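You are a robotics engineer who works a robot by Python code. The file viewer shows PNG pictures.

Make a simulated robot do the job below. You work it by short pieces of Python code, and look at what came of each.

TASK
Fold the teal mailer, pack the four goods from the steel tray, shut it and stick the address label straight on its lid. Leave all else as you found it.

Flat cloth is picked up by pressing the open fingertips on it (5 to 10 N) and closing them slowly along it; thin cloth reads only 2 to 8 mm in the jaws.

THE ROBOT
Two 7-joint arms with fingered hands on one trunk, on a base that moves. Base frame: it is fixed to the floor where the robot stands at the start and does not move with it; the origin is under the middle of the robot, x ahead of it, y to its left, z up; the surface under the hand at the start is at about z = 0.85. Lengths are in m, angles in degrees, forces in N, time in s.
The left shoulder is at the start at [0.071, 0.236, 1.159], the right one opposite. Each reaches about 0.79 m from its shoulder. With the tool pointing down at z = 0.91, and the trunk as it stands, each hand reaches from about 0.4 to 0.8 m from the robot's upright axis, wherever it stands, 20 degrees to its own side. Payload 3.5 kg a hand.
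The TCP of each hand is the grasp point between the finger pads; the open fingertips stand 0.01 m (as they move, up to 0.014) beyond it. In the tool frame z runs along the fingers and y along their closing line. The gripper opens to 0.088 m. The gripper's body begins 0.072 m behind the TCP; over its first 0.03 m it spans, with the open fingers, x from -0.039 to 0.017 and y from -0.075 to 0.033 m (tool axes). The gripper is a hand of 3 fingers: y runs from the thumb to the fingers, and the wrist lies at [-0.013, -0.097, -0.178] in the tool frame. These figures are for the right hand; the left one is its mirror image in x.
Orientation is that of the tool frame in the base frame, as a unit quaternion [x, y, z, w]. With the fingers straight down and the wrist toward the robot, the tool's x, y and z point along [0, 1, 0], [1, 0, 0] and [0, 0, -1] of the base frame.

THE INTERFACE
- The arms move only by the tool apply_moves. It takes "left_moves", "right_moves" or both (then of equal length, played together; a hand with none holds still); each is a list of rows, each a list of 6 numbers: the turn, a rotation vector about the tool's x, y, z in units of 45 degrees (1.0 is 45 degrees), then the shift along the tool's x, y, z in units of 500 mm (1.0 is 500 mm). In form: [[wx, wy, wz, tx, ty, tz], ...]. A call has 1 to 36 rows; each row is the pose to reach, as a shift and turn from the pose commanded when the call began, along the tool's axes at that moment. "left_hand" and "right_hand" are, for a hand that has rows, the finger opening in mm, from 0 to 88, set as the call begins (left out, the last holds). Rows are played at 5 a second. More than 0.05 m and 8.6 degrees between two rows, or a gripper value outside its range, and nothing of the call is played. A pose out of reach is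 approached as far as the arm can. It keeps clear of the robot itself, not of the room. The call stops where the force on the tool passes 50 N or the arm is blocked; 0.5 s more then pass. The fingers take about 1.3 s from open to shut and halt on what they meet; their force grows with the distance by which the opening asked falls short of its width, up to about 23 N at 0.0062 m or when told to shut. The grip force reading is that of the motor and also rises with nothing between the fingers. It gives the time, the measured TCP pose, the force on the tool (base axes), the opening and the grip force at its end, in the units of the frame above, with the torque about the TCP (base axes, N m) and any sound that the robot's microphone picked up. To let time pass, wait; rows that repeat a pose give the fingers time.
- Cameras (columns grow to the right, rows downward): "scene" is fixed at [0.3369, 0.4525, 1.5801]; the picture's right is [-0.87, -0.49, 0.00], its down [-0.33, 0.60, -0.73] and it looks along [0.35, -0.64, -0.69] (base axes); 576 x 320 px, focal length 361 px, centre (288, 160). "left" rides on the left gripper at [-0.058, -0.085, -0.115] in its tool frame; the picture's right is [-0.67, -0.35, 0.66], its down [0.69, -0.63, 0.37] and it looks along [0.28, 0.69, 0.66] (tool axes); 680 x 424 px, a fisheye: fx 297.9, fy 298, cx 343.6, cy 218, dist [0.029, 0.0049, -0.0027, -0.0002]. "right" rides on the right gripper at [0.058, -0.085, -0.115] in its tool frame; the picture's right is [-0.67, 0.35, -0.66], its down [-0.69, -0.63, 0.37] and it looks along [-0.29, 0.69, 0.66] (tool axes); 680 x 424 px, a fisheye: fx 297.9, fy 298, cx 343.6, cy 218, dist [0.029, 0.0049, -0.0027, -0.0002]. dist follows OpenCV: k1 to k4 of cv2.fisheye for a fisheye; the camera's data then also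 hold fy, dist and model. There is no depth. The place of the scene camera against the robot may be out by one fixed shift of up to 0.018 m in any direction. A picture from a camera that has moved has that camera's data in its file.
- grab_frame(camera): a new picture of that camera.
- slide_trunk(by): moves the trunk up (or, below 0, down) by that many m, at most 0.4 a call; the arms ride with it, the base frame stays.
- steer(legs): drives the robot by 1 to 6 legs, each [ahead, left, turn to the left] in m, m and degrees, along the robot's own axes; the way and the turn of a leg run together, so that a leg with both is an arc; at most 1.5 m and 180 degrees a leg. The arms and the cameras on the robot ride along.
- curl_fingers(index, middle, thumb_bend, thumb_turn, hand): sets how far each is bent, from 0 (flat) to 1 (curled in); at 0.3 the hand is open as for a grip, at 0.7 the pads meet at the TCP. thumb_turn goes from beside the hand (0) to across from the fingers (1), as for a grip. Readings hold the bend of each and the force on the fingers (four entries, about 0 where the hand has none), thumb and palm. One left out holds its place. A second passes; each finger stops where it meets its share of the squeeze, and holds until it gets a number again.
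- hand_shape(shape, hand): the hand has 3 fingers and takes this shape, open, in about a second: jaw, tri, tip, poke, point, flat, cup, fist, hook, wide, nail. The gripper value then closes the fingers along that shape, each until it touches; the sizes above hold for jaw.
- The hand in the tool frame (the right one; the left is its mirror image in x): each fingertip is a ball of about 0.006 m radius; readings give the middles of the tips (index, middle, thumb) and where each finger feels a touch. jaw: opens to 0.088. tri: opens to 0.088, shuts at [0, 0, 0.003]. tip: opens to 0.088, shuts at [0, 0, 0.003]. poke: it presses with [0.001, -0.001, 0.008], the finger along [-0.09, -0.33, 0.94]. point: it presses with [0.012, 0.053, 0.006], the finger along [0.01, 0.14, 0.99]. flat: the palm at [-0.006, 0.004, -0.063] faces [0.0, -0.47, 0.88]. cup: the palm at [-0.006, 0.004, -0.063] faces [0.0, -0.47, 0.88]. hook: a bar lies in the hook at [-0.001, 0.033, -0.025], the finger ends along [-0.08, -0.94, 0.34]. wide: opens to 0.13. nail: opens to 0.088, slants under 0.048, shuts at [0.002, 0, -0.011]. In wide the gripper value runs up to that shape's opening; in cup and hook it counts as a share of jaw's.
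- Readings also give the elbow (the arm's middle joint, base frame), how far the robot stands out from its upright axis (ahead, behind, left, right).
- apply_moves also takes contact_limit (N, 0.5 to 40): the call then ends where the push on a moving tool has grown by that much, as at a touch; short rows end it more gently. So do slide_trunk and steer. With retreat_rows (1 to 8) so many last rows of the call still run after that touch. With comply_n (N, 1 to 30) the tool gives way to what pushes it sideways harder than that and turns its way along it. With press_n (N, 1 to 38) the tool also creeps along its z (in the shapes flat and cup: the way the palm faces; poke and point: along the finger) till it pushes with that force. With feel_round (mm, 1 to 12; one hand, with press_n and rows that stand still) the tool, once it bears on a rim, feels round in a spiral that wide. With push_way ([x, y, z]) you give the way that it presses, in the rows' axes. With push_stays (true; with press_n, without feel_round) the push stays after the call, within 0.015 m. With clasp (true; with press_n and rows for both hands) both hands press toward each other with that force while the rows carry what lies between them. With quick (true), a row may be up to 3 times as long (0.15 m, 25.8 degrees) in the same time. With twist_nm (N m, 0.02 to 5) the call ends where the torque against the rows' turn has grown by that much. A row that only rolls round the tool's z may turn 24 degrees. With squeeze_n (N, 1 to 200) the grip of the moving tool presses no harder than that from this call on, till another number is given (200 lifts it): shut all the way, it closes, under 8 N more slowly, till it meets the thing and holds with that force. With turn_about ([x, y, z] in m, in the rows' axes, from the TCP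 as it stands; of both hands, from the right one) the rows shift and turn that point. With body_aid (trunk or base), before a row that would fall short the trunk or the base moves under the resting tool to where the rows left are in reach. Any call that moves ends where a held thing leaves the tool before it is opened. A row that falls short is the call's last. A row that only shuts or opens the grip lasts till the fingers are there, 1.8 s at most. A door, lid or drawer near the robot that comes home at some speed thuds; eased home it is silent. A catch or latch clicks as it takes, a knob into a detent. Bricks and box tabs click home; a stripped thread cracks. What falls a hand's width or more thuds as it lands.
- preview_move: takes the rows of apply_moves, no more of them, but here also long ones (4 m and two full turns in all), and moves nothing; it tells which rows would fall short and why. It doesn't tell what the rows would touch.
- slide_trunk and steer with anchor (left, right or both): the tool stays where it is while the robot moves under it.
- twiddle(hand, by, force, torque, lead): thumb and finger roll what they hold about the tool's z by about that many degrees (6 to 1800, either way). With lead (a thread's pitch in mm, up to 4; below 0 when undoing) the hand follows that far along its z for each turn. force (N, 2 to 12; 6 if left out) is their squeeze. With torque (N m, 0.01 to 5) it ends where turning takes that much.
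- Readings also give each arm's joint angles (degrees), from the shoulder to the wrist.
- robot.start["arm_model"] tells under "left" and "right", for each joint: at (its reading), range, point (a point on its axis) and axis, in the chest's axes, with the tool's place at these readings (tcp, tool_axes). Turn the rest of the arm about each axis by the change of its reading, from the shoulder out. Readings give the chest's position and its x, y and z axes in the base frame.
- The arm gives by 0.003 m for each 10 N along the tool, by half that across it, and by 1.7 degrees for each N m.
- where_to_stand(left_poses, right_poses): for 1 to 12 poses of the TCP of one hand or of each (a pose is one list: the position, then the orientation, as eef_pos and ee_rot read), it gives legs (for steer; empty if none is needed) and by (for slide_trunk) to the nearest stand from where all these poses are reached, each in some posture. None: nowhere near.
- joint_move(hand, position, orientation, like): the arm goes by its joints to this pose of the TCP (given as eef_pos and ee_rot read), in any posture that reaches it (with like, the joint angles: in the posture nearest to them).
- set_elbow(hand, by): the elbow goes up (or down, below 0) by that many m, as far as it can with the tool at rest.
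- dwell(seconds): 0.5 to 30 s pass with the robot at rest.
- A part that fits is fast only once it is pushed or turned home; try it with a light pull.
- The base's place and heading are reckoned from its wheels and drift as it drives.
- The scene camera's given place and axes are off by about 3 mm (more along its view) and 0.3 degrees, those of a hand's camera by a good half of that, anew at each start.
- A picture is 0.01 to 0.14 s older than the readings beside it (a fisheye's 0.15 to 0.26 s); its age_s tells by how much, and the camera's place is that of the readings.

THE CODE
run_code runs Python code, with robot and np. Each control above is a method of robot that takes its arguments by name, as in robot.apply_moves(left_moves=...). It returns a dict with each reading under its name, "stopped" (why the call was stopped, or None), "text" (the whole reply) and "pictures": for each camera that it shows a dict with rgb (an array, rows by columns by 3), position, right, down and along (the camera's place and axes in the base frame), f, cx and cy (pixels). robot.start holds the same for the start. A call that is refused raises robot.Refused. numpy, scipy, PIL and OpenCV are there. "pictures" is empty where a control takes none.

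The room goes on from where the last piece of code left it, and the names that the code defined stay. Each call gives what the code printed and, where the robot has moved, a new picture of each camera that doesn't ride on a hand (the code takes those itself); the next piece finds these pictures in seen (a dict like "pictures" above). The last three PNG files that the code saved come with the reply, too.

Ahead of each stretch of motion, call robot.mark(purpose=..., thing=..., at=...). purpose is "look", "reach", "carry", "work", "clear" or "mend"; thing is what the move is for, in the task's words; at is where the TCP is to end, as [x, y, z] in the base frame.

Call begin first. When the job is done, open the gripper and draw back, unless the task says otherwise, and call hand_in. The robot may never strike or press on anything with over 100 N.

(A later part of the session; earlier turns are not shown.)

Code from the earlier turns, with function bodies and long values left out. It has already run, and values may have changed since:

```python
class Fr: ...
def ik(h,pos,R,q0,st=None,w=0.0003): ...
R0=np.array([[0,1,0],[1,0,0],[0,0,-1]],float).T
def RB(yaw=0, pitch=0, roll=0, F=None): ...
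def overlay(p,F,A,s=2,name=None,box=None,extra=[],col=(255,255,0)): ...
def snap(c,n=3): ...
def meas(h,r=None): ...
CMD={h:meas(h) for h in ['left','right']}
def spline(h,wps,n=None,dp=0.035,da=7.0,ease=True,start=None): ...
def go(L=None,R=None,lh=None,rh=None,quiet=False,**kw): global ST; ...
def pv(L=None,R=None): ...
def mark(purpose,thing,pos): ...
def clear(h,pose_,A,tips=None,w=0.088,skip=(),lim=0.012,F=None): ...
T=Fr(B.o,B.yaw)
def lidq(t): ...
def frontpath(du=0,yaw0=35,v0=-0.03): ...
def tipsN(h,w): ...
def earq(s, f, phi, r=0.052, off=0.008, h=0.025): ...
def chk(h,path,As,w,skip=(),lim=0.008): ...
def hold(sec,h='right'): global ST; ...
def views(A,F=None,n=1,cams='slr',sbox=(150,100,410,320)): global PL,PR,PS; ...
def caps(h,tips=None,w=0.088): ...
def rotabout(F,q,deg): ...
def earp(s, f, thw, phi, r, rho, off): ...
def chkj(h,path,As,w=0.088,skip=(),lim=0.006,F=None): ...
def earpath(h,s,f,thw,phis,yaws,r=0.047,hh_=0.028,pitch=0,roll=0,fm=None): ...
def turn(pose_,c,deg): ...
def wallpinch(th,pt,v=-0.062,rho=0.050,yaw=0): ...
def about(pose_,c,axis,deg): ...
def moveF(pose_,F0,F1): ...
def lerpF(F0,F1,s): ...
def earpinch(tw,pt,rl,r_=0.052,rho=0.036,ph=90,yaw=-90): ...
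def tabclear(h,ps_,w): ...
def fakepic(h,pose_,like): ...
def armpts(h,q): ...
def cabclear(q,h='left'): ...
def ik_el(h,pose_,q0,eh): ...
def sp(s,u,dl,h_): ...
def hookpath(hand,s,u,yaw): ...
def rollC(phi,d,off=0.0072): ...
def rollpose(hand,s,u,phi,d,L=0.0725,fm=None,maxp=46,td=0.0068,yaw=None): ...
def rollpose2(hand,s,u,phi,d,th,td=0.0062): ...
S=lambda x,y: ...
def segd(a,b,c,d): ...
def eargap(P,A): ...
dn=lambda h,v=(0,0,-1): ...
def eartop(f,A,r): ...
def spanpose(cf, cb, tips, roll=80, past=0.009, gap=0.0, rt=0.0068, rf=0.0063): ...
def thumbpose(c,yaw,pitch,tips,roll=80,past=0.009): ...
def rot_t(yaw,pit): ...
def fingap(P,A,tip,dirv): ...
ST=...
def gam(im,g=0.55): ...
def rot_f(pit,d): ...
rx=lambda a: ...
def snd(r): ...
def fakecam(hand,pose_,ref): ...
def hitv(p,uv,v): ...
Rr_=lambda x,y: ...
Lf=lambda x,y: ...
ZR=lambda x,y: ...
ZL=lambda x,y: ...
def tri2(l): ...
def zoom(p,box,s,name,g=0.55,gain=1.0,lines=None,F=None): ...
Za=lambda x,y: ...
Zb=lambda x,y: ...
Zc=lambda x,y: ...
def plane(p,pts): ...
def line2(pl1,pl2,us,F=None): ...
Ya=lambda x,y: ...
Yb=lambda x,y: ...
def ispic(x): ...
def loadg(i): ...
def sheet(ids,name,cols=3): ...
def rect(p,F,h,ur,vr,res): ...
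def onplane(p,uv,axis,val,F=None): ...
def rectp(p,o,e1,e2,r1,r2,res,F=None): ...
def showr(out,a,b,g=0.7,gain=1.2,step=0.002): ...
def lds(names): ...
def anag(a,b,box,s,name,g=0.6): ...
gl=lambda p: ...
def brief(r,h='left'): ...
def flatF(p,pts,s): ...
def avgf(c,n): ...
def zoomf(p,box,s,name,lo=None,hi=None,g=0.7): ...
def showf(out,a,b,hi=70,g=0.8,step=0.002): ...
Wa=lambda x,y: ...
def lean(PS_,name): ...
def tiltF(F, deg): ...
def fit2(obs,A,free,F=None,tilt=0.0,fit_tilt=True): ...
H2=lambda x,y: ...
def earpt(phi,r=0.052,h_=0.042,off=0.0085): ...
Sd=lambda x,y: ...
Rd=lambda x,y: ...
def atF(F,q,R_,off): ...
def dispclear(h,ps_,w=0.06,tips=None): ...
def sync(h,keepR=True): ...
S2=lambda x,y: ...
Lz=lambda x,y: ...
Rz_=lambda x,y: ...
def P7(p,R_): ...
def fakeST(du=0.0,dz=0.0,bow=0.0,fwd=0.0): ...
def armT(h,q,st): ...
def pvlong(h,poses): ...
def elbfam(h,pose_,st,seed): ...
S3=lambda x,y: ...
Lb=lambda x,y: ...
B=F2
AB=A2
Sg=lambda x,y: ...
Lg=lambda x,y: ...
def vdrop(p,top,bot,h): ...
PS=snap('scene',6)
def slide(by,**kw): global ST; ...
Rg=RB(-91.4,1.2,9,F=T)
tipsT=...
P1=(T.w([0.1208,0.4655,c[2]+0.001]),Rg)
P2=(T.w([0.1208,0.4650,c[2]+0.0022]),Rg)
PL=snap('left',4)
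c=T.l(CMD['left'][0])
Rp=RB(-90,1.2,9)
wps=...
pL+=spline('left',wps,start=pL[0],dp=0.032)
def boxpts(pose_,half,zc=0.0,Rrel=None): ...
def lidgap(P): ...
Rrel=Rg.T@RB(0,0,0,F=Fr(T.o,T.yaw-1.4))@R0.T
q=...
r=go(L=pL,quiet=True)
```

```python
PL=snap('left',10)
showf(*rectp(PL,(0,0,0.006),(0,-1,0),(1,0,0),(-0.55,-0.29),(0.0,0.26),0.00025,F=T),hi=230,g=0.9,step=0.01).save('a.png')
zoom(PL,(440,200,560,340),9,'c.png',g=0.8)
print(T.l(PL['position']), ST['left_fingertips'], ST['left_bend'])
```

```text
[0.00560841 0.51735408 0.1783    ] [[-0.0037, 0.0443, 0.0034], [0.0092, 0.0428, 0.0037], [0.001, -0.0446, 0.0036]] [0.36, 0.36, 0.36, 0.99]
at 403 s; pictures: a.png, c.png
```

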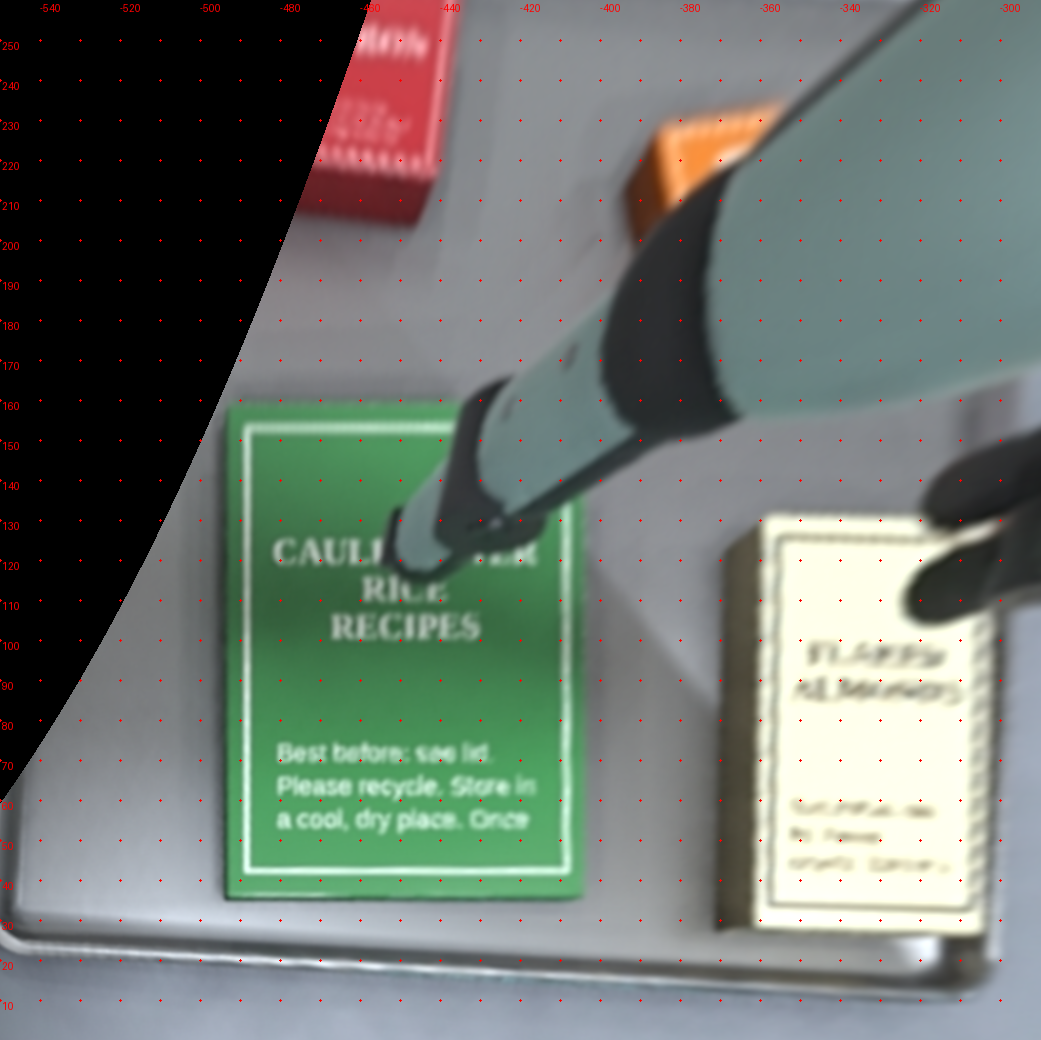

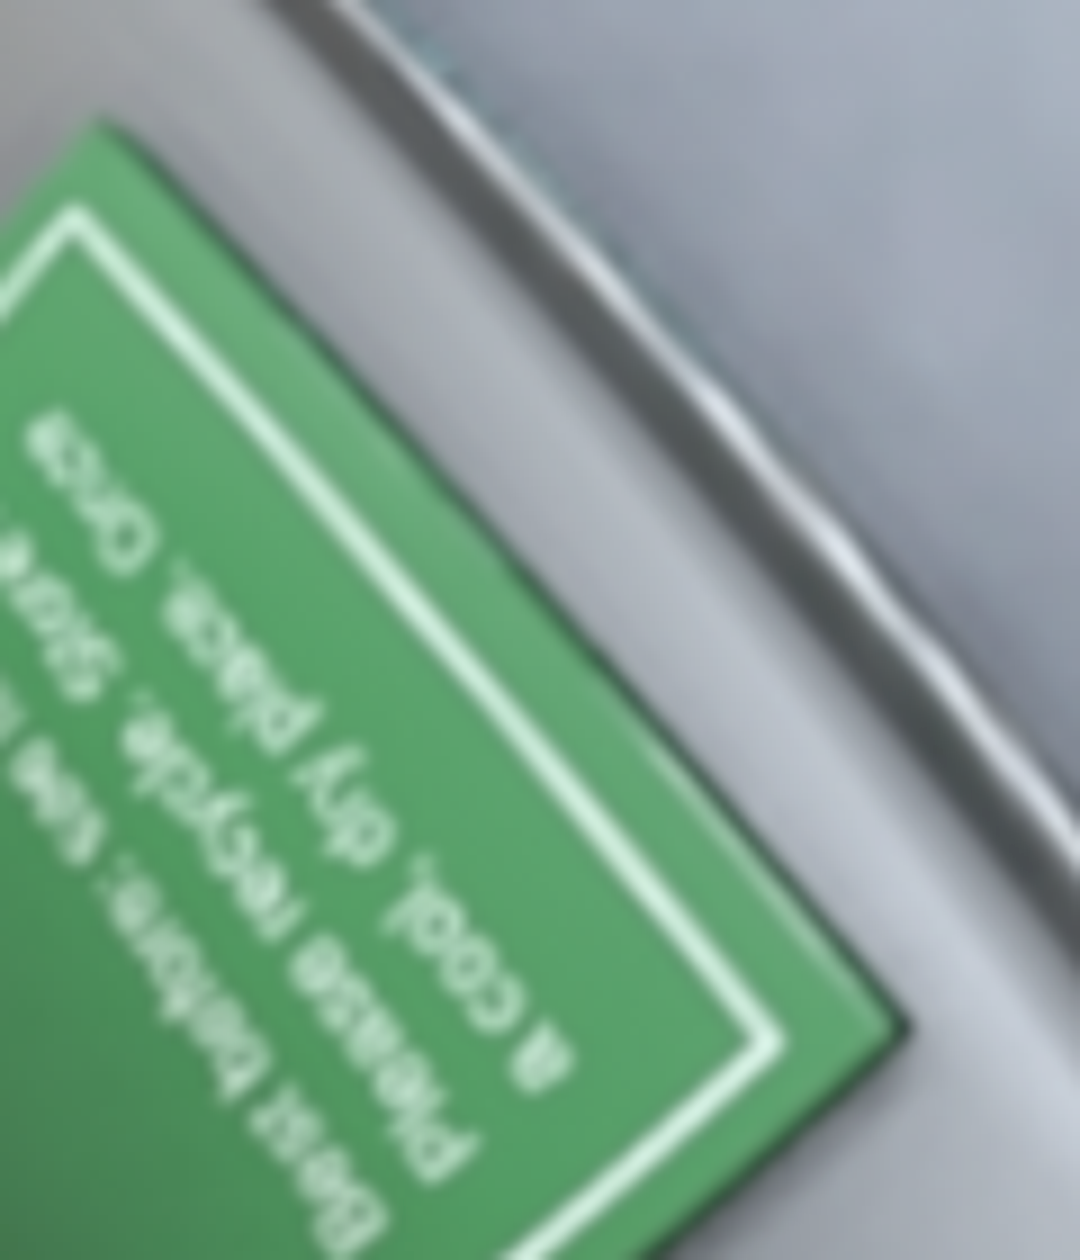

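```python
sync('left')
Rg=RB(-90,1.2,2,F=T)
Hg=(T.w([0.0975,0.4475,0.016]),Rg)
pL=spline('left',[(T.w([0.093,0.4455,0.042]),RB(-90,1.2,4,F=T)),Hg],dp=0.02)
Pg=(T.w([0.0975,0.4475,-0.003]),Rg)
r=pv(L=pL+[Pg])
if 'every row' in r['text']:
    mark('mend','green booklet: grip it again',Pg[0])
    r=go(L=pL,lh=100,quiet=True)
    print(ST['left_gripper_width'],ST['left_fingertips'],ST['left_bend'],T.l(meas('left')[0]).round(4)); print(tipsT())
    PL=snap('left',8)
    showf(*rectp(PL,(0,0,0.006),(0,-1,0),(1,0,0),(-0.53,-0.36),(0.02,0.19),0.00016,F=T),hi=230,g=0.9,step=0.01).save('a.png')
```

```text
left true cmd - my cmd [-0.6  0.7  1. ] meas rot err [0. 0. 0.]
preview: every row is in reach
left fingertips at the last pose, as now bent (base frame): [[0.896, 0.353, 0.847], [0.91, 0.35, 0.846], [0.926, 0.436, 0.845]]
0.1013 [[-0.0046, 0.0554, -0.0014], [0.0092, 0.0559, 0.0001], [-0.0007, -0.0553, -0.0018]] [0.27, 0.26, 0.09, 0.98] [0.0977 0.4479 0.0165]
[[0.093  0.3925 0.019 ]
 [0.1068 0.392  0.018 ]
 [0.097  0.5032 0.017 ]]
at 404 s; pictures: scene, a.png
```

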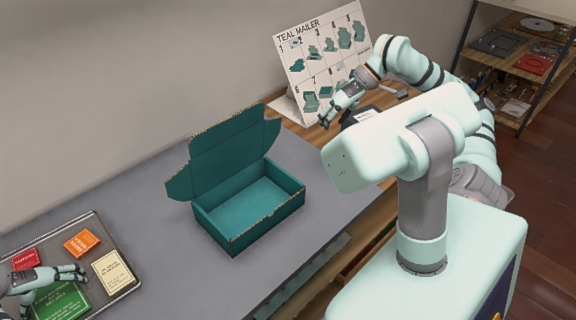

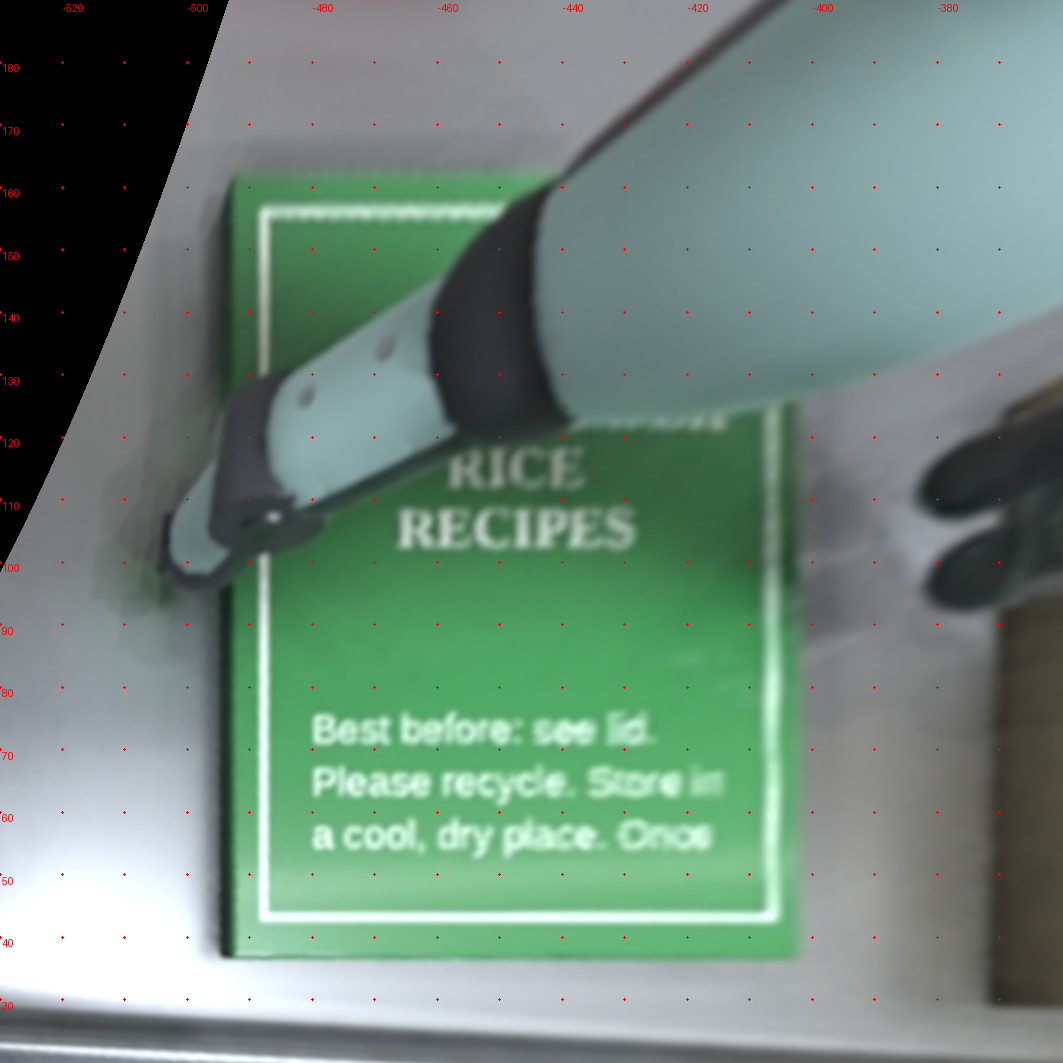

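```python
P1=(T.w([0.098,0.4475,0.0045]),Rg)
r=go(L=spline('left',[P1],n=2,ease=False)+[P1]*3,press_n=7,quiet=True)
print(r['stopped'],r['left_finger forces'],r['left_force']); print(tipsT())
if min(r['left_finger forces'][4],r['left_finger forces'][0]+r['left_finger forces'][1])>1.5 and tipsT()[:,2].max()<0.0095:
    r=go(L=[(CMD['left'][0],Rg)]*5,lh=74,squeeze_n=8,press_n=8,quiet=True)
    print(r['stopped'],r['left_gripper_width'],r['left_grip_force'],r['left_finger forces'],r['left_force'],r['left_touch'],r['left_fingertips']); print(tipsT(),T.l(meas('left')[0]))
PL=snap('left',4); zoom(PL,(200,100,600,424),3.3,'c.png',g=0.8)
```

```text
None [0.0, 5.5, 0.1, 0.0, 3.5, 0.0] [-1.8, 0.5, 8.8]
[[0.0926 0.3915 0.009 ]
 [0.1065 0.3909 0.008 ]
 [0.097  0.5037 0.007 ]]
None 0.0878 7.7 [7.3, 5.2, 0.1, 0.2, 9.2, 0.0] [1.0, 1.2, 9.1] [[-0.0044, 0.0444, 0.0013], [0.0059, 0.0542, 0.0082], [0.0003, -0.0496, 0.0008]] [[-0.0052, 0.0473, 0.002], [0.0098, 0.0512, 0.0022], [-0.0004, -0.0518, 0.0009]]
[[0.0924 0.4005 0.0081]
 [0.1074 0.3966 0.0085]
 [0.0971 0.4996 0.0073]] [0.09748401 0.44782126 0.0093    ]
at 407 s; pictures: scene, c.png
```

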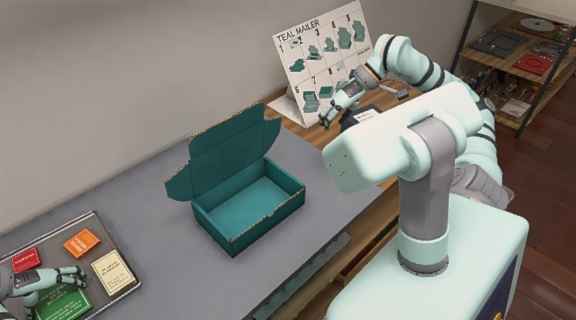

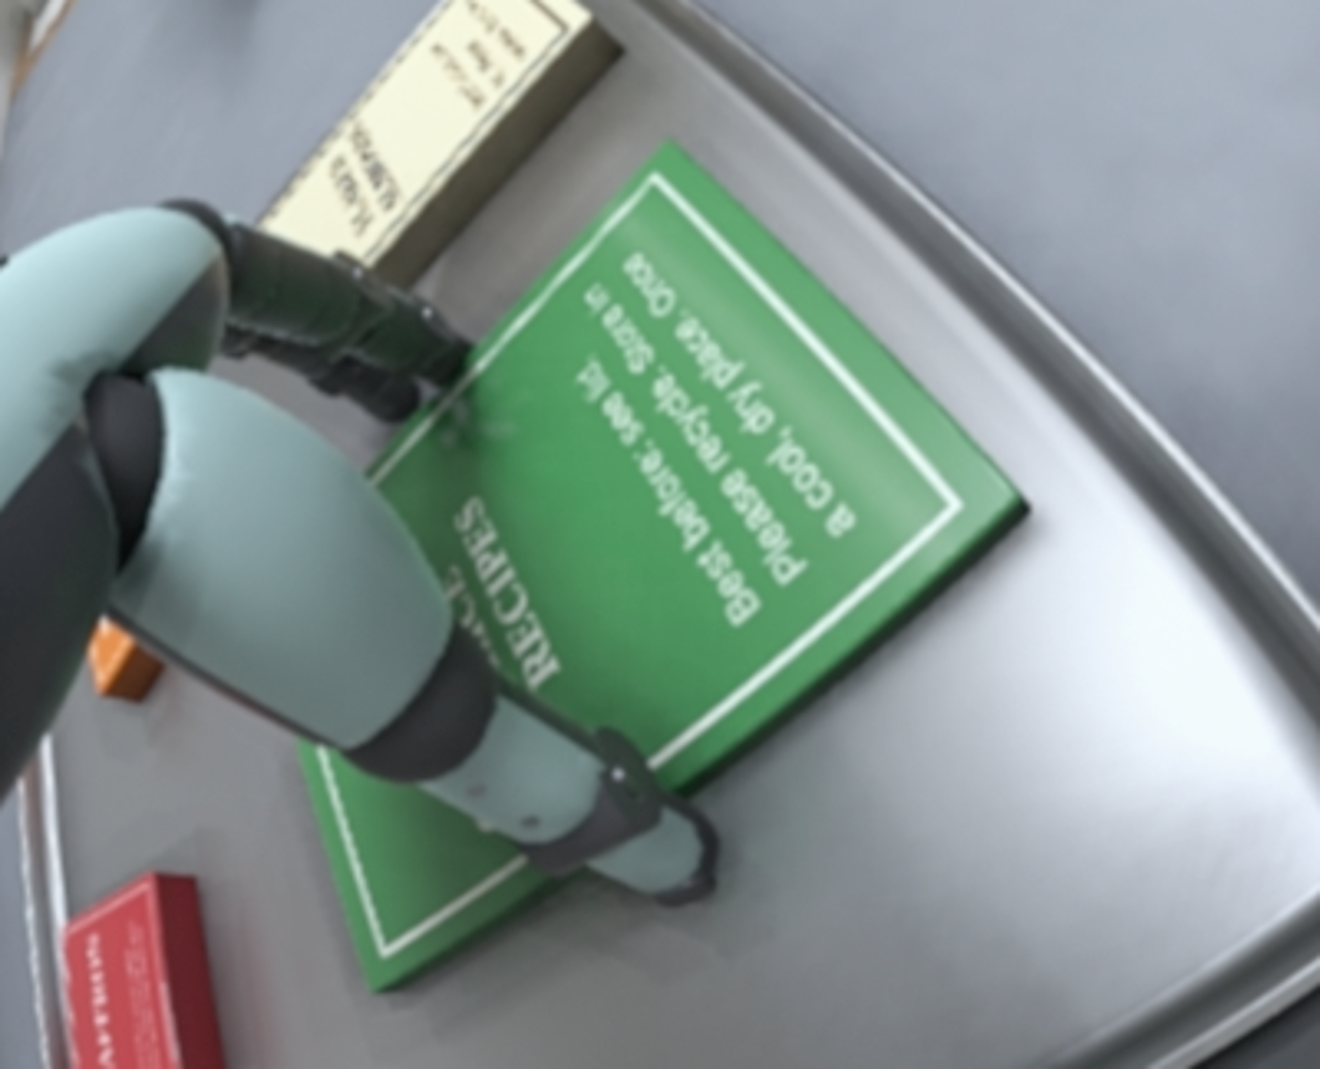

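```python
CMD['left']=(CMD['left'][0],Rg); sync('left'); c=T.l(CMD['left'][0]); print(c)
rows=[(T.w([c[0],c[1],h_]),Rg) for h_ in np.linspace(c[2],0.021,6)[1:]]
mark('mend','green booklet: lift and check the grip',rows[-1][0])
r=go(L=rows,quiet=True)
def gs(r,h='left'): print(r['time'],r['stopped'],r[h+'_gripper_width'],r[h+'_grip_force'],r[h+'_finger forces'],r[h+'_force'],'touch',r[h+'_touch'],'tips',r[h+'_fingertips'])
gs(r)
PLa=snap('left',1); zoom(PLa,(200,100,600,424),3.3,'b.png',g=0.8)
```

```text
left true cmd - my cmd [ 0.3  0.1 -5.6] meas rot err [ 0.   0.1 -0. ]
[0.09781481 0.44789834 0.00365707]
408.7 None 0.0783 8.0 [7.9, 0.3, 0.1, 0.1, 8.0, 0.0] [0.1, 0.6, -1.1] touch [[-0.0054, 0.0436, -0.0002], [0.0089, 0.0441, 0.0022], [-0.0003, -0.0464, -0.0015]] tips [[-0.0052, 0.0473, 0.002], [0.0085, 0.0488, 0.0022], [-0.0004, -0.0509, 0.0003]]
at 409 s; pictures: scene, b.png
```

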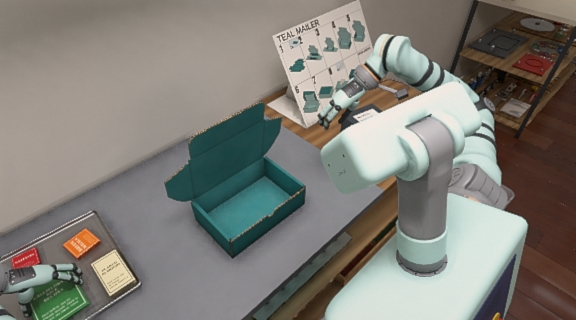

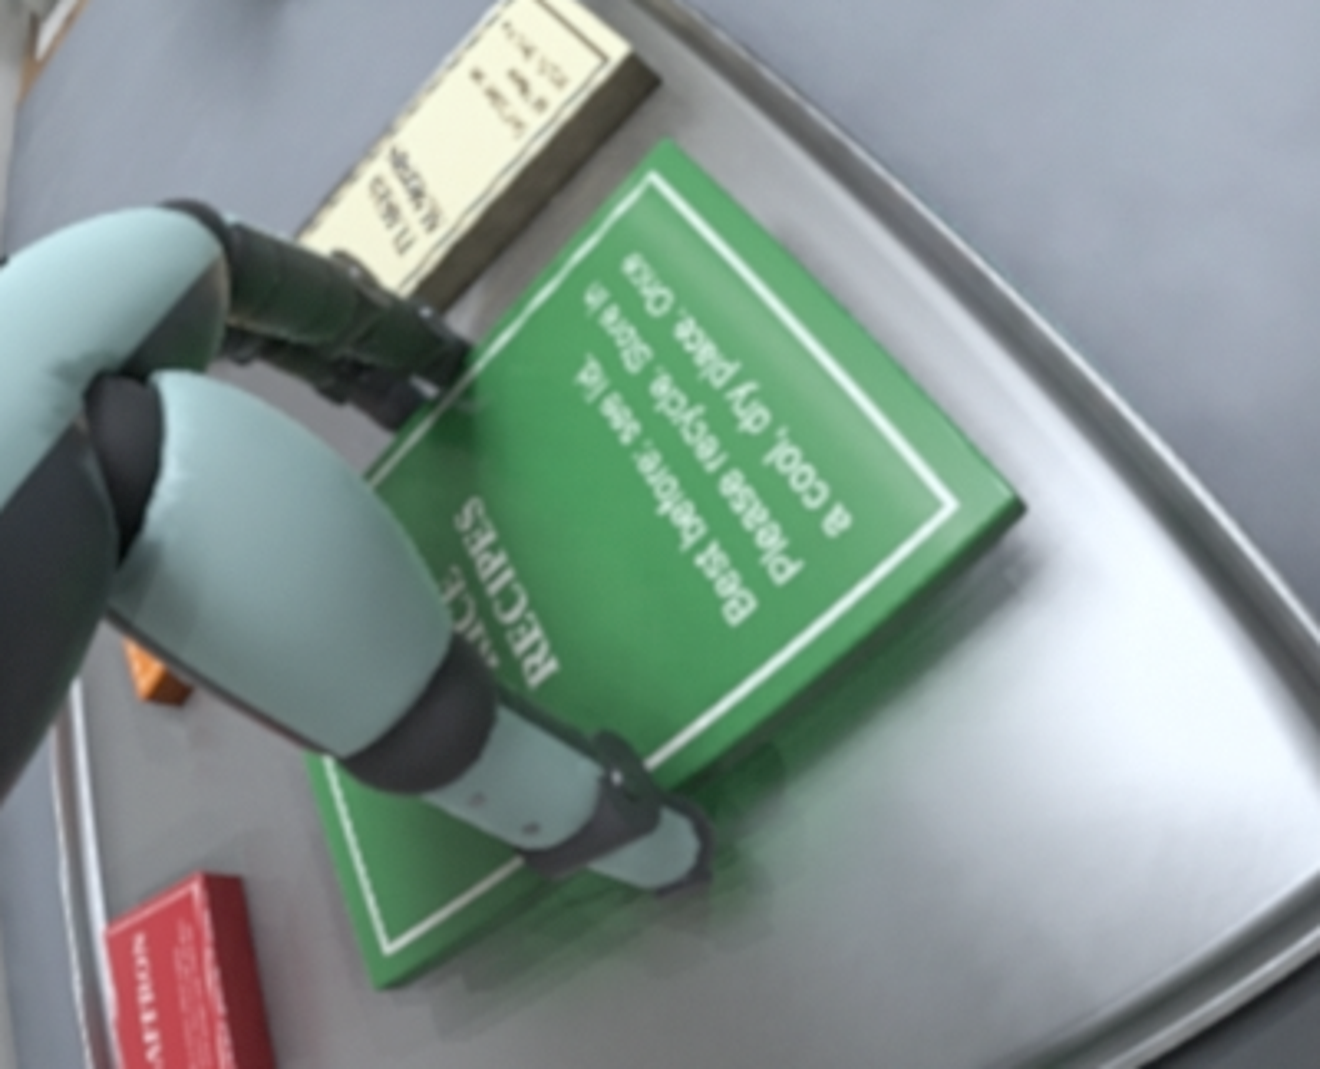

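```python
ST=r=robot.dwell(seconds=1.5); gs(r); print(r['left_mean force'])
PLb=snap('left',1); zoom(PLb,(200,100,600,424),3.3,'c.png',g=0.8)
import cv2
def shiftof(Pa,Pb,box):
    a=cv2.cvtColor(Pa['rgb'][box[1]:box[3],box[0]:box[2]].astype(np.uint8),cv2.COLOR_RGB2GRAY).astype(np.float32); b=cv2.cvtColor(Pb['rgb'][box[1]:box[3],box[0]:box[2]].astype(np.uint8),cv2.COLOR_RGB2GRAY).astype(np.float32)
    W_=np.eye(2,3,dtype=np.float32); cc,W_=cv2.findTransformECC(a,b,W_,cv2.MOTION_TRANSLATION); return W_[:,2].round(2),round(cc,3)
for bx in [(385,148,410,175),(470,240,495,265),(310,368,330,392),(350,280,375,310)]: print(shiftof(PLa,PLb,bx))
```

```text
410.2 None 0.0844 8.4 [7.2, 0.2, 0.1, 0.0, 7.2, 0.0] [-0.2, -0.9, -0.6] touch [[-0.0048, 0.0433, 0.0005], None, [0.0001, -0.0462, -0.0013]] tips [[-0.0052, 0.0473, 0.002], [0.0085, 0.0488, 0.0022], [-0.0004, -0.0509, 0.0003]]
[-0.12, -0.01, -0.55]
(array([-0.02, -0.08], dtype=float32), 0.996)
(array([ 0.6, -0.2], dtype=float32), 0.961)
(array([0.95, 0.33], dtype=float32), 0.977)
(array([0.62, 0.17], dtype=float32), 0.99)
at 410 s; pictures: scene, c.png
```

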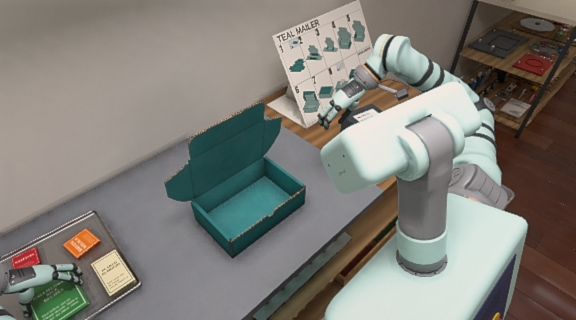

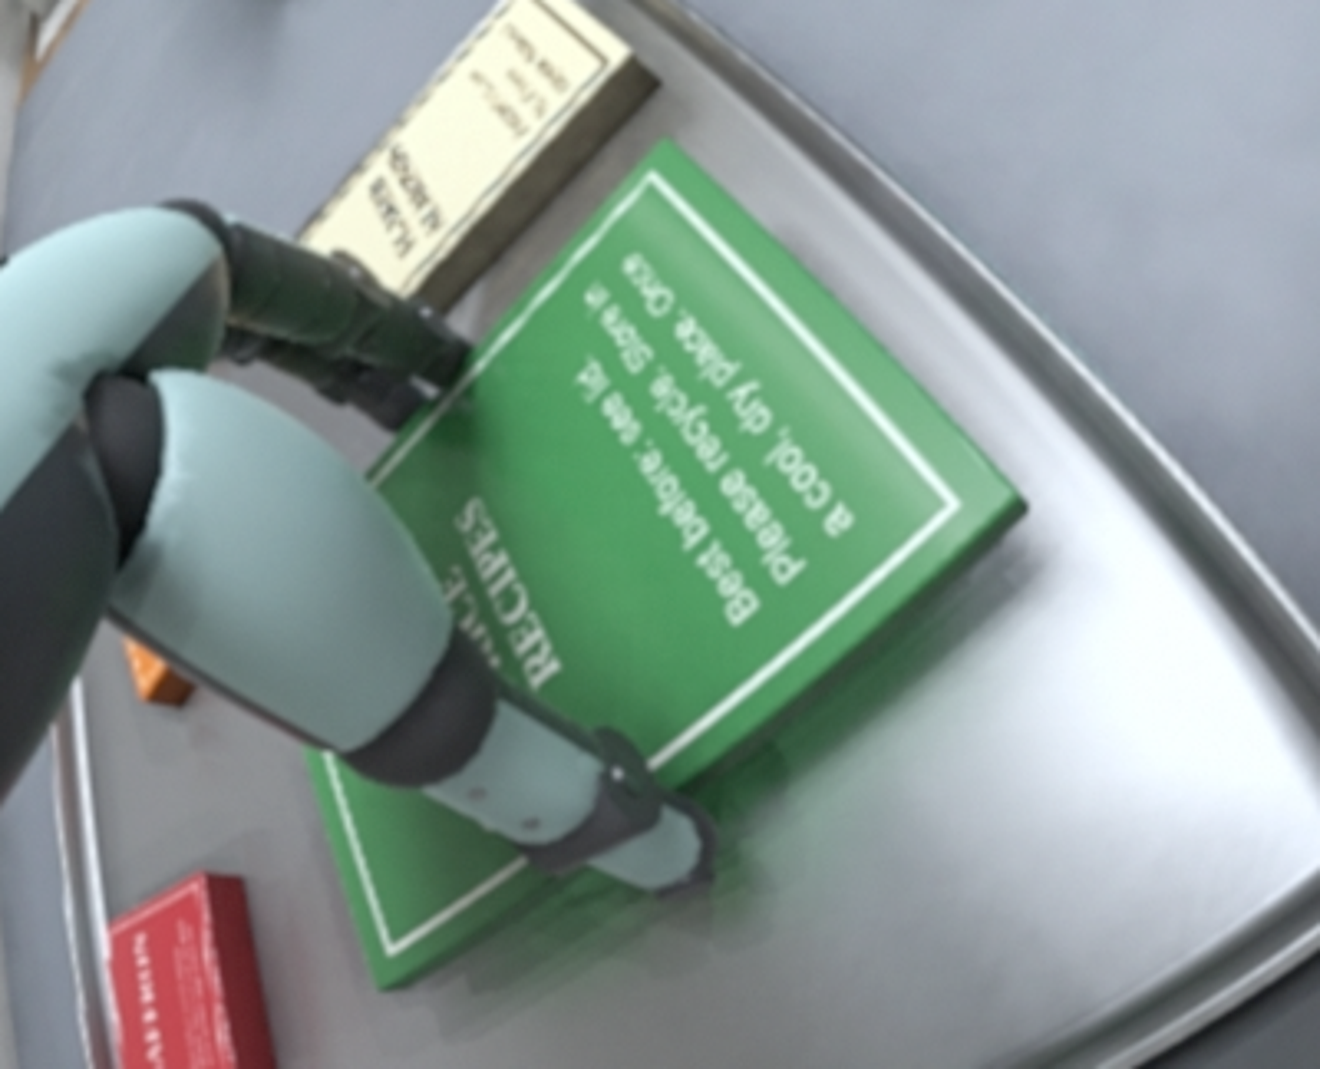

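```python
c=T.l(CMD['left'][0]); Rp=RB(-90,1.2,6)
wps=[(T.w([c[0]-0.012,c[1]-0.012,0.040]),RB(-90,1.2,3,F=T)),(B.w([0.025,0.33,0.062]),RB(-90,1.2,5)),(B.w([-0.018,0.22,0.092]),Rp),(B.w([-0.016,0.10,0.098]),Rp),(B.w([-0.003,0.036,0.084]),Rp),(B.w([0.001,0.031,0.055]),Rp),(B.w([0.001,0.031,0.022]),Rp)]
pL=spline('left',wps,dp=0.028)
Rrel=Rg.T@T.R
q=np.array(ST['left_joint angles'],float); ok=True
for x in pL:
    q,e,_=ik('left',*x,q,ST); P_=boxpts(x,np.array([0.0635,0.045,0.003]),-0.005,Rrel)
    lg=lidgap(P_); cl=clear('left',x,AB,w=0.088,lim=0.010,skip=('base',))
    if lg[0]<1 or cl: print(B.l(x[0]).round(3),lg,cl,round(e,1),armT('left',q,ST)[1])
r=pv(L=pL)
```

```text
[-0.018  0.197  0.094] (0.027, 9.0) {} 0.0 [-0.212  0.498  0.167]
[-0.018  0.171  0.096] (0.027, 9.0) {} 0.0 [-0.195  0.485  0.165]
[-0.017  0.144  0.097] (0.026, 0.015) {} 0.0 [-0.179  0.47   0.164]
[-0.017  0.118  0.098] (0.025, 0.015) {} 0.0 [-0.164  0.453  0.163]
[-0.015  0.092  0.098] (0.024, 0.015) {} 0.0 [-0.15   0.436  0.162]
[-0.011  0.064  0.095] (0.02, 0.012) {} 0.0 [-0.135  0.414  0.16 ]
[-0.005  0.042  0.088] (0.016, 9.0) {} 0.0 [-0.125  0.395  0.156]
[-0.001  0.034  0.078] (0.013, 9.0) {'tuck/wrist': 3} 0.0 [-0.123  0.388  0.149]
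[0.001 0.031 0.056] (9.0, 9.0) {'lid/wrist': 6, 'tuck/wrist': 2, 'flL/wrist': 9} 0.0 [-0.125  0.386  0.134]
[0.001 0.031 0.038] (9.0, 9.0) {'lid/wrist': 3, 'tuck/wrist': 4, 'flL/wrist': 3} 0.0 [-0.129  0.386  0.122]
[0.001 0.031 0.022] (9.0, 9.0) {'lid/wrist': 4, 'tuck/wrist': 6, 'flL/wrist': 1} 0.0 [-0.132  0.386  0.112]
preview: every row is in reach
left fingertips at the last pose, as now bent (base frame): [[0.69, -0.01, 0.871], [0.703, -0.016, 0.874], [0.724, 0.082, 0.872]]
at 410 s; pictures: scene
```

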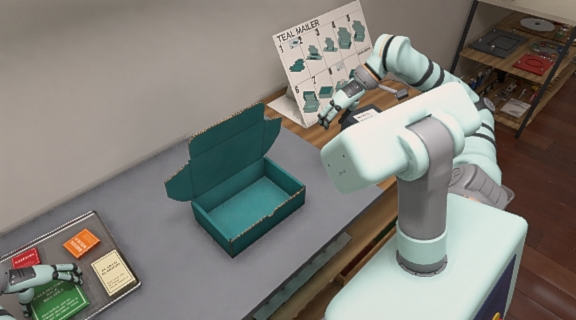

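```python
Rp=RB(-88,1.2,9)
wps=[(T.w([c[0]-0.012,c[1]-0.012,0.040]),RB(-90,1.2,3,F=T)),(B.w([0.025,0.33,0.065]),RB(-89,1.2,5)),(B.w([-0.018,0.22,0.098]),RB(-88,1.2,7)),(B.w([-0.016,0.10,0.104]),Rp),(B.w([-0.003,0.036,0.089]),Rp),(B.w([0.001,0.031,0.058]),Rp),(B.w([0.001,0.031,0.024]),Rp)]
pL=spline('left',wps,dp=0.028)
q=np.array(ST['left_joint angles'],float); ok=True
for x in pL:
    q,e,_=ik('left',*x,q,ST); P_=boxpts(x,np.array([0.0635,0.045,0.003]),-0.005,Rrel)
    lg=lidgap(P_); cl=clear('left',x,AB,w=0.088,lim=0.008,skip=('base',))
    if min(lg)<0.008 or cl: print(B.l(x[0]).round(3),lg,cl); ok=False
print(P_.min(0).round(3),P_.max(0).round(3))
r=pv(L=pL)
if ok and 'every row' in r['text']:
    mark('carry','green booklet',B.w([0.001,0.031,0.009]))
    r=go(L=pL,quiet=True); gs(r); print(B.l(meas('left')[0]).round(4),T.l(r['left_elbow'])); snd(r)
    views(AB,n=2)
```

```text
[-0.064 -0.016  0.008] [0.066 0.078 0.03 ]
preview: every row is in reach
left fingertips at the last pose, as now bent (base frame): [[0.692, -0.011, 0.873], [0.705, -0.016, 0.876], [0.722, 0.083, 0.874]]
415.8 None 0.0842 8.4 [7.1, 0.0, 0.0, 0.1, 6.7, 0.1] [-0.5, -0.2, -0.9] touch [[-0.0048, 0.0421, 0.0021], None, [0.0004, -0.0477, 0.0012]] tips [[-0.0052, 0.0459, 0.0024], [0.0094, 0.0486, 0.0032], [0.0001, -0.0522, 0.001]]
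[-0.0001  0.03    0.0231] [-0.13700037  0.38996967  0.113     ]
at 416 s; pictures: scene, a.png, b.png, c.png
```

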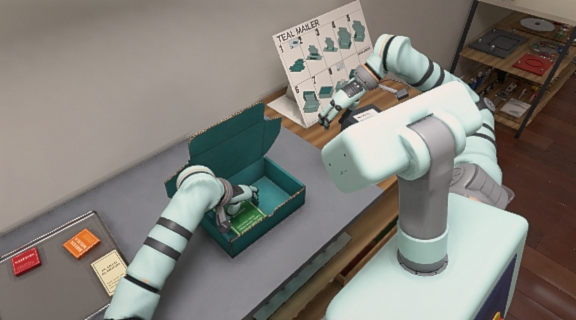

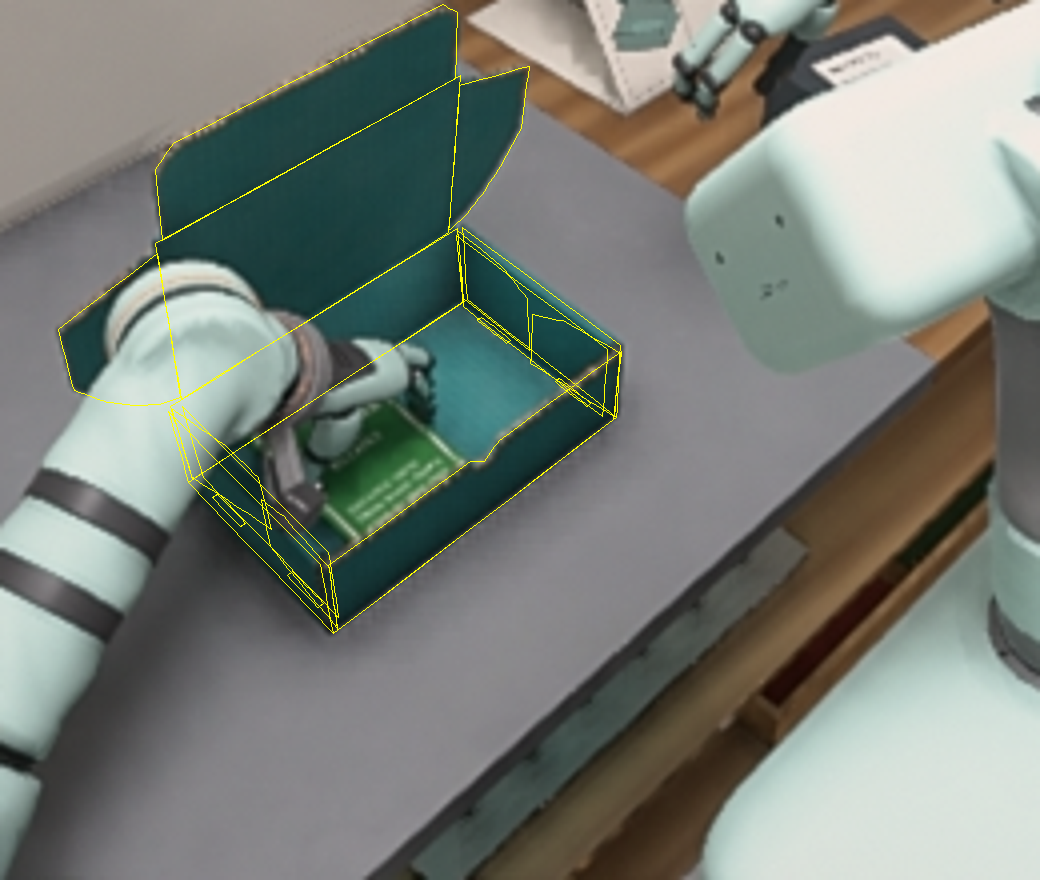

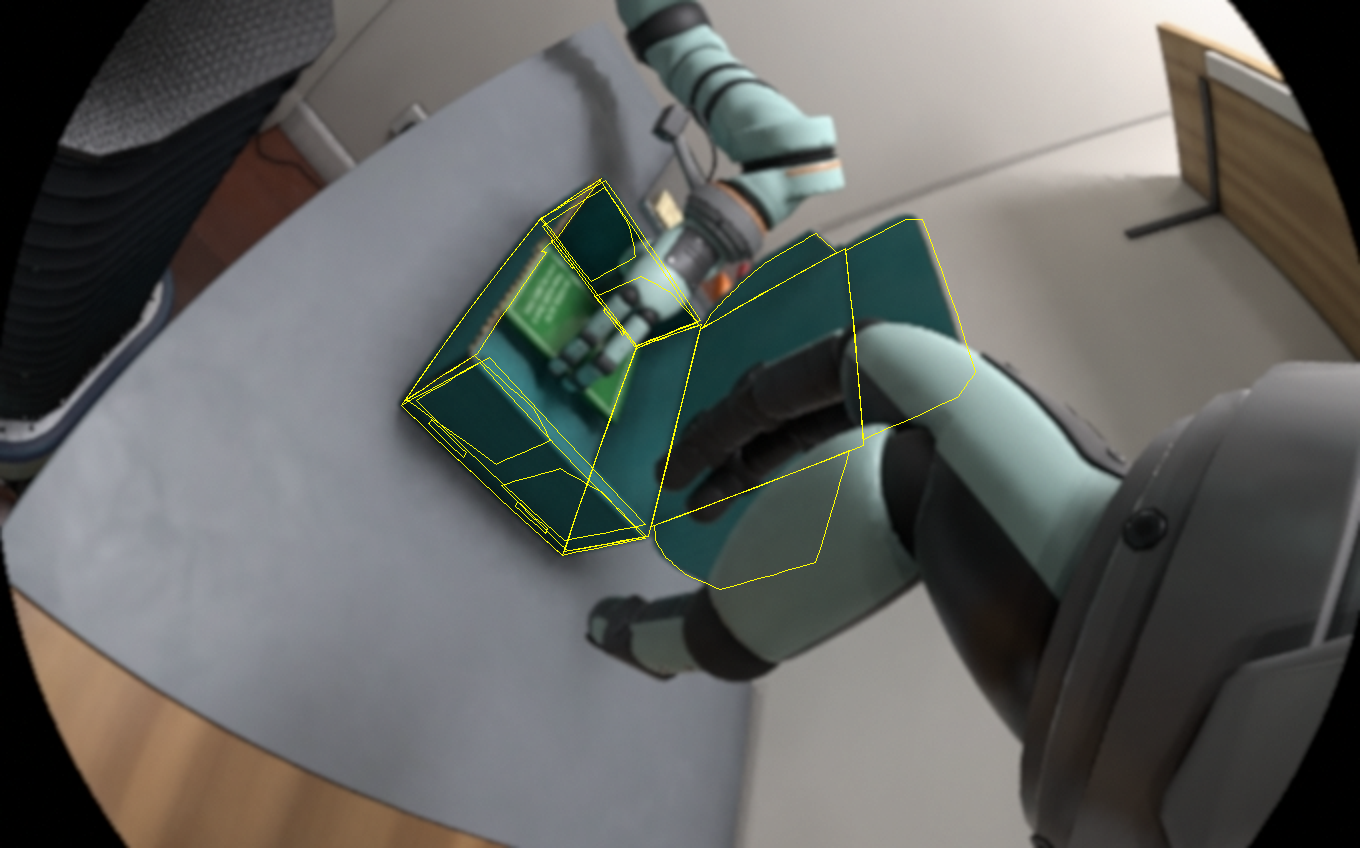

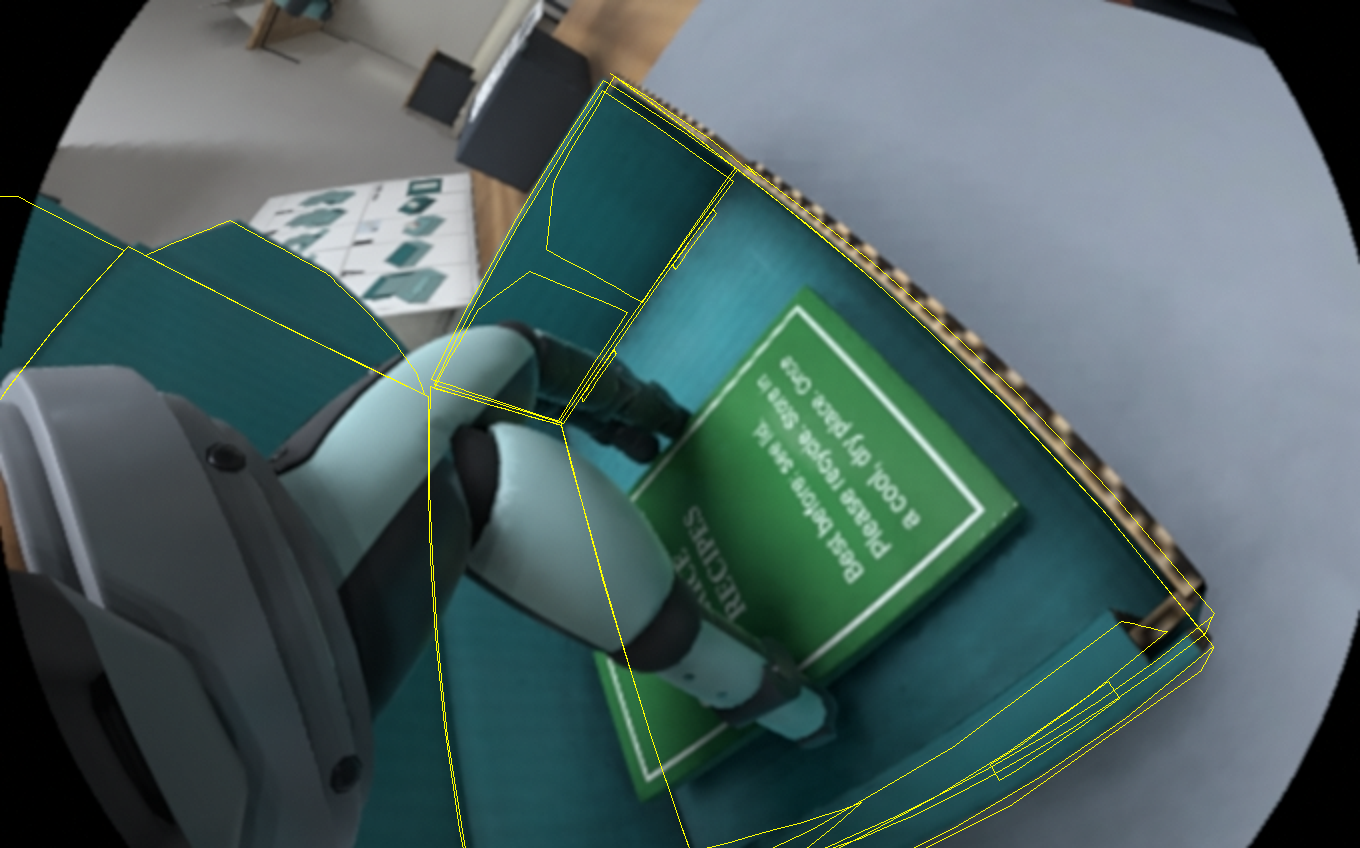

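```python
Pd=(B.w([0.003,0.031,0.0115]),RB(-89,1.2,8))
exitw=[(B.w([0.001,0.032,0.045]),RB(-88,1.2,9)),(B.w([-0.012,0.05,0.094]),RB(-84,1,9)),(B.w([-0.022,0.13,0.108]),RB(-62,0,6))]
Rc=RB(-1.3,0.8,2,F=T)
Hc=(T.w([0.084,0.339,0.026]),Rc)
p1=[Pd]*2+spline('left',exitw,start=Pd)
p2=spline('left',[(T.w([0.03,0.27,0.085]),RB(-25,0,3,F=T)),(T.w([0.078,0.333,0.048]),RB(-5,0.8,2,F=T)),Hc],start=exitw[-1])
full=[Pd]*2+spline('left',exitw+[(T.w([0.03,0.27,0.085]),RB(-25,0,3,F=T)),(T.w([0.078,0.333,0.048]),RB(-5,0.8,2,F=T)),Hc],start=Pd)
q=np.array(ST['left_joint angles'],float); ok=True
for i,x in enumerate(full):
    q,e,_=ik('left',*x,q,ST); cl=clear('left',x,AB,w=0.10 if i<8 else 0.118,lim=0.008,skip=('base',))
    print(i,B.l(x[0]).round(3),cl,round(e,1),armT('left',q,ST)[1])
r=pv(L=[Pd]+full)
```

```text
0 [0.003 0.031 0.011] {'beL/thtip': 8, 'flL/wrist': 7} 0.0 [-0.137  0.389  0.107]
1 [0.003 0.031 0.011] {'beL/thtip': 8, 'flL/wrist': 7} 0.0 [-0.137  0.389  0.107]
2 [0.002 0.031 0.032] {} 0.0 [-0.133  0.39   0.119]
3 [-0.     0.033  0.055] {} 0.0 [-0.13   0.393  0.135]
4 [-0.008  0.042  0.082] {} 0.0 [-0.13   0.402  0.155]
5 [-0.013  0.054  0.096] {} 0.0 [-0.135  0.414  0.167]
6 [-0.017  0.073  0.102] {} 0.0 [-0.145  0.432  0.176]
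7 [-0.02   0.098  0.106] {} 0.0 [-0.16   0.452  0.185]
8 [-0.022  0.123  0.108] {} 0.0 [-0.177  0.471  0.194]
9 [-0.021  0.147  0.107] {} 0.0 [-0.194  0.486  0.2  ]
10 [-0.016  0.169  0.105] {} 0.0 [-0.21   0.499  0.205]
11 [-0.008  0.192  0.102] {} 0.0 [-0.223  0.508  0.209]
12 [0.003 0.214 0.097] {} 0.0 [-0.234  0.515  0.212]
13 [0.013 0.235 0.091] {} 0.0 [-0.242  0.52   0.213]
14 [0.024 0.255 0.085] {} 0.0 [-0.247  0.523  0.214]
15 [0.037 0.276 0.079] {} 0.0 [-0.251  0.525  0.213]
16 [0.052 0.296 0.069] {} 0.0 [-0.252  0.525  0.21 ]
17 [0.065 0.312 0.058] {} 0.0 [-0.249  0.524  0.204]
18 [0.073 0.321 0.046] {} 0.0 [-0.247  0.523  0.198]
19 [0.078 0.326 0.026] {} 0.0 [-0.244  0.521  0.188]
preview: every row is in reach
left fingertips at the last pose, as now bent (base frame): [[0.911, 0.275, 0.876], [0.918, 0.287, 0.876], [0.819, 0.309, 0.877]]
at 416 s; pictures: scene
```

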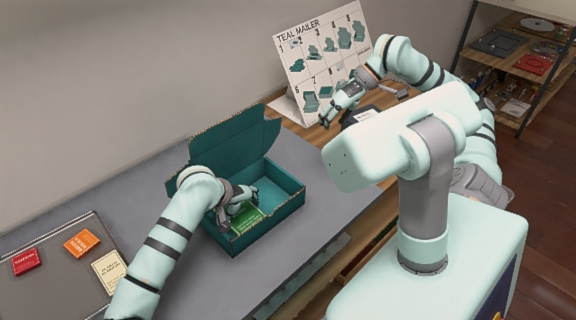

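```python
Hc=(T.w([0.084,0.339,0.034]),Rc)
full=[Pd]*2+spline('left',exitw+[(T.w([0.03,0.27,0.085]),RB(-25,0,3,F=T)),(T.w([0.077,0.332,0.052]),RB(-5,0.8,2,F=T)),Hc],start=Pd)
r=go(L=spline('left',[Pd],n=3),quiet=True); gs(r)
mark('clear','green booklet',exitw[1][0])
r=go(L=full[:6],lh=101,quiet=True); gs(r)
if not r['stopped']:
    mark('reach','cream box in the steel tray',T.w([0.084,0.339,0.006]))
    r=go(L=full[6:],lh=118,quiet=True); gs(r); snd(r)
print(tipsT())
PL=snap('left',8); PS=snap('scene',4)
showf(*rectp(PL,(0,0,0.012),(0,-1,0),(1,0,0),(-0.43,-0.27),(-0.01,0.19),0.00018,F=T),hi=240,g=0.9,step=0.01).save('b.png')
zoom(PL,(0,0,680,424),2,'c.png',g=0.8); overlay(PS,B,AB,4,'a.png',box=(150,100,410,320))
```

```text
416.7 None 0.0842 7.5 [7.0, 0.1, 0.1, 0.0, 6.7, 0.1] [-0.7, 0.1, 0.5] touch [[-0.0048, 0.042, 0.0016], None, [0.0, -0.0479, 0.0007]] tips [[-0.0052, 0.0459, 0.0024], [0.0094, 0.0486, 0.0032], [0.0001, -0.0522, 0.001]]
Traceback (most recent call last):
  File "code290", line 6, in <module>
    r=go(L=full[:6],lh=101,quiet=True); gs(r)
                                        ~~^^^
  File "code285", line 6, in gs
    def gs(r,h='left'): print(r['time'],r['stopped'],r[h+'_gripper_width'],r[h+'_grip_force'],r[h+'_finger forces'],r[h+'_force'],'touch',r[h+'_touch'],'tips',r[h+'_fingertips'])
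                                                                                                                                          ~^^^^^^^^^^^^
KeyError: 'left_touch'
at 420 s; pictures: scene
```

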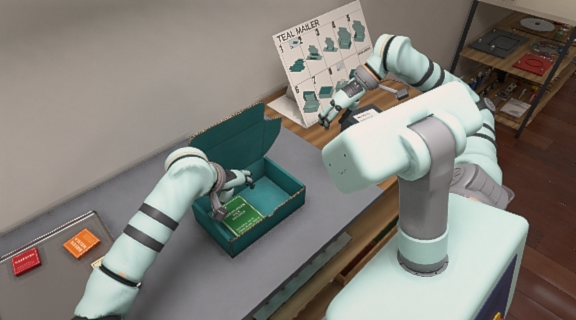

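```python
def gs(r,h='left'): print(r['time'],r['stopped'],r[h+'_gripper_width'],r[h+'_grip_force'],r[h+'_finger forces'],r[h+'_force'],'touch',r.get(h+'_touch'),'tips',r[h+'_fingertips'])
gs(ST)
PL=snap('left',4)
showf(*rectp(PL,(0,0,0.007),(0,-1,0),(1,0,0),(-0.13,0.13),(-0.09,0.09),0.00025),hi=160,g=0.8,step=0.01).save('a.png')
if not ST['stopped']:
    mark('reach','cream box in the steel tray',T.w([0.084,0.339,0.006]))
    r=go(L=full[6:],lh=118,quiet=True); gs(r); snd(r)
print(tipsT())
PL=snap('left',8)
showf(*rectp(PL,(0,0,0.012),(0,-1,0),(1,0,0),(-0.43,-0.27),(-0.01,0.19),0.00018,F=T),hi=240,g=0.9,step=0.01).save('b.png')
zoom(PL,(0,0,680,424),2,'c.png',g=0.8)
```

```text
419.6 None 0.1023 0.0 [0.0, 0.1, 0.0, 0.0, 0.0, 0.0] [0.1, 1.0, -0.4] touch None tips [[-0.0044, 0.0563, -0.0014], [0.0086, 0.0568, -0.0002], [0.001, -0.0574, -0.0032]]
422.8 None 0.1184 0.1 [0.1, 0.1, 0.0, 0.1, 0.0, 0.1] [0.3, 0.2, 0.3] touch None tips [[-0.0045, 0.0646, -0.007], [0.0095, 0.065, -0.0054], [0.0, -0.0665, -0.0073]]
[[0.1473 0.3333 0.0408]
 [0.1481 0.3474 0.0397]
 [0.0164 0.3414 0.0395]]
at 423 s; pictures: scene, a.png, b.png, c.png
```

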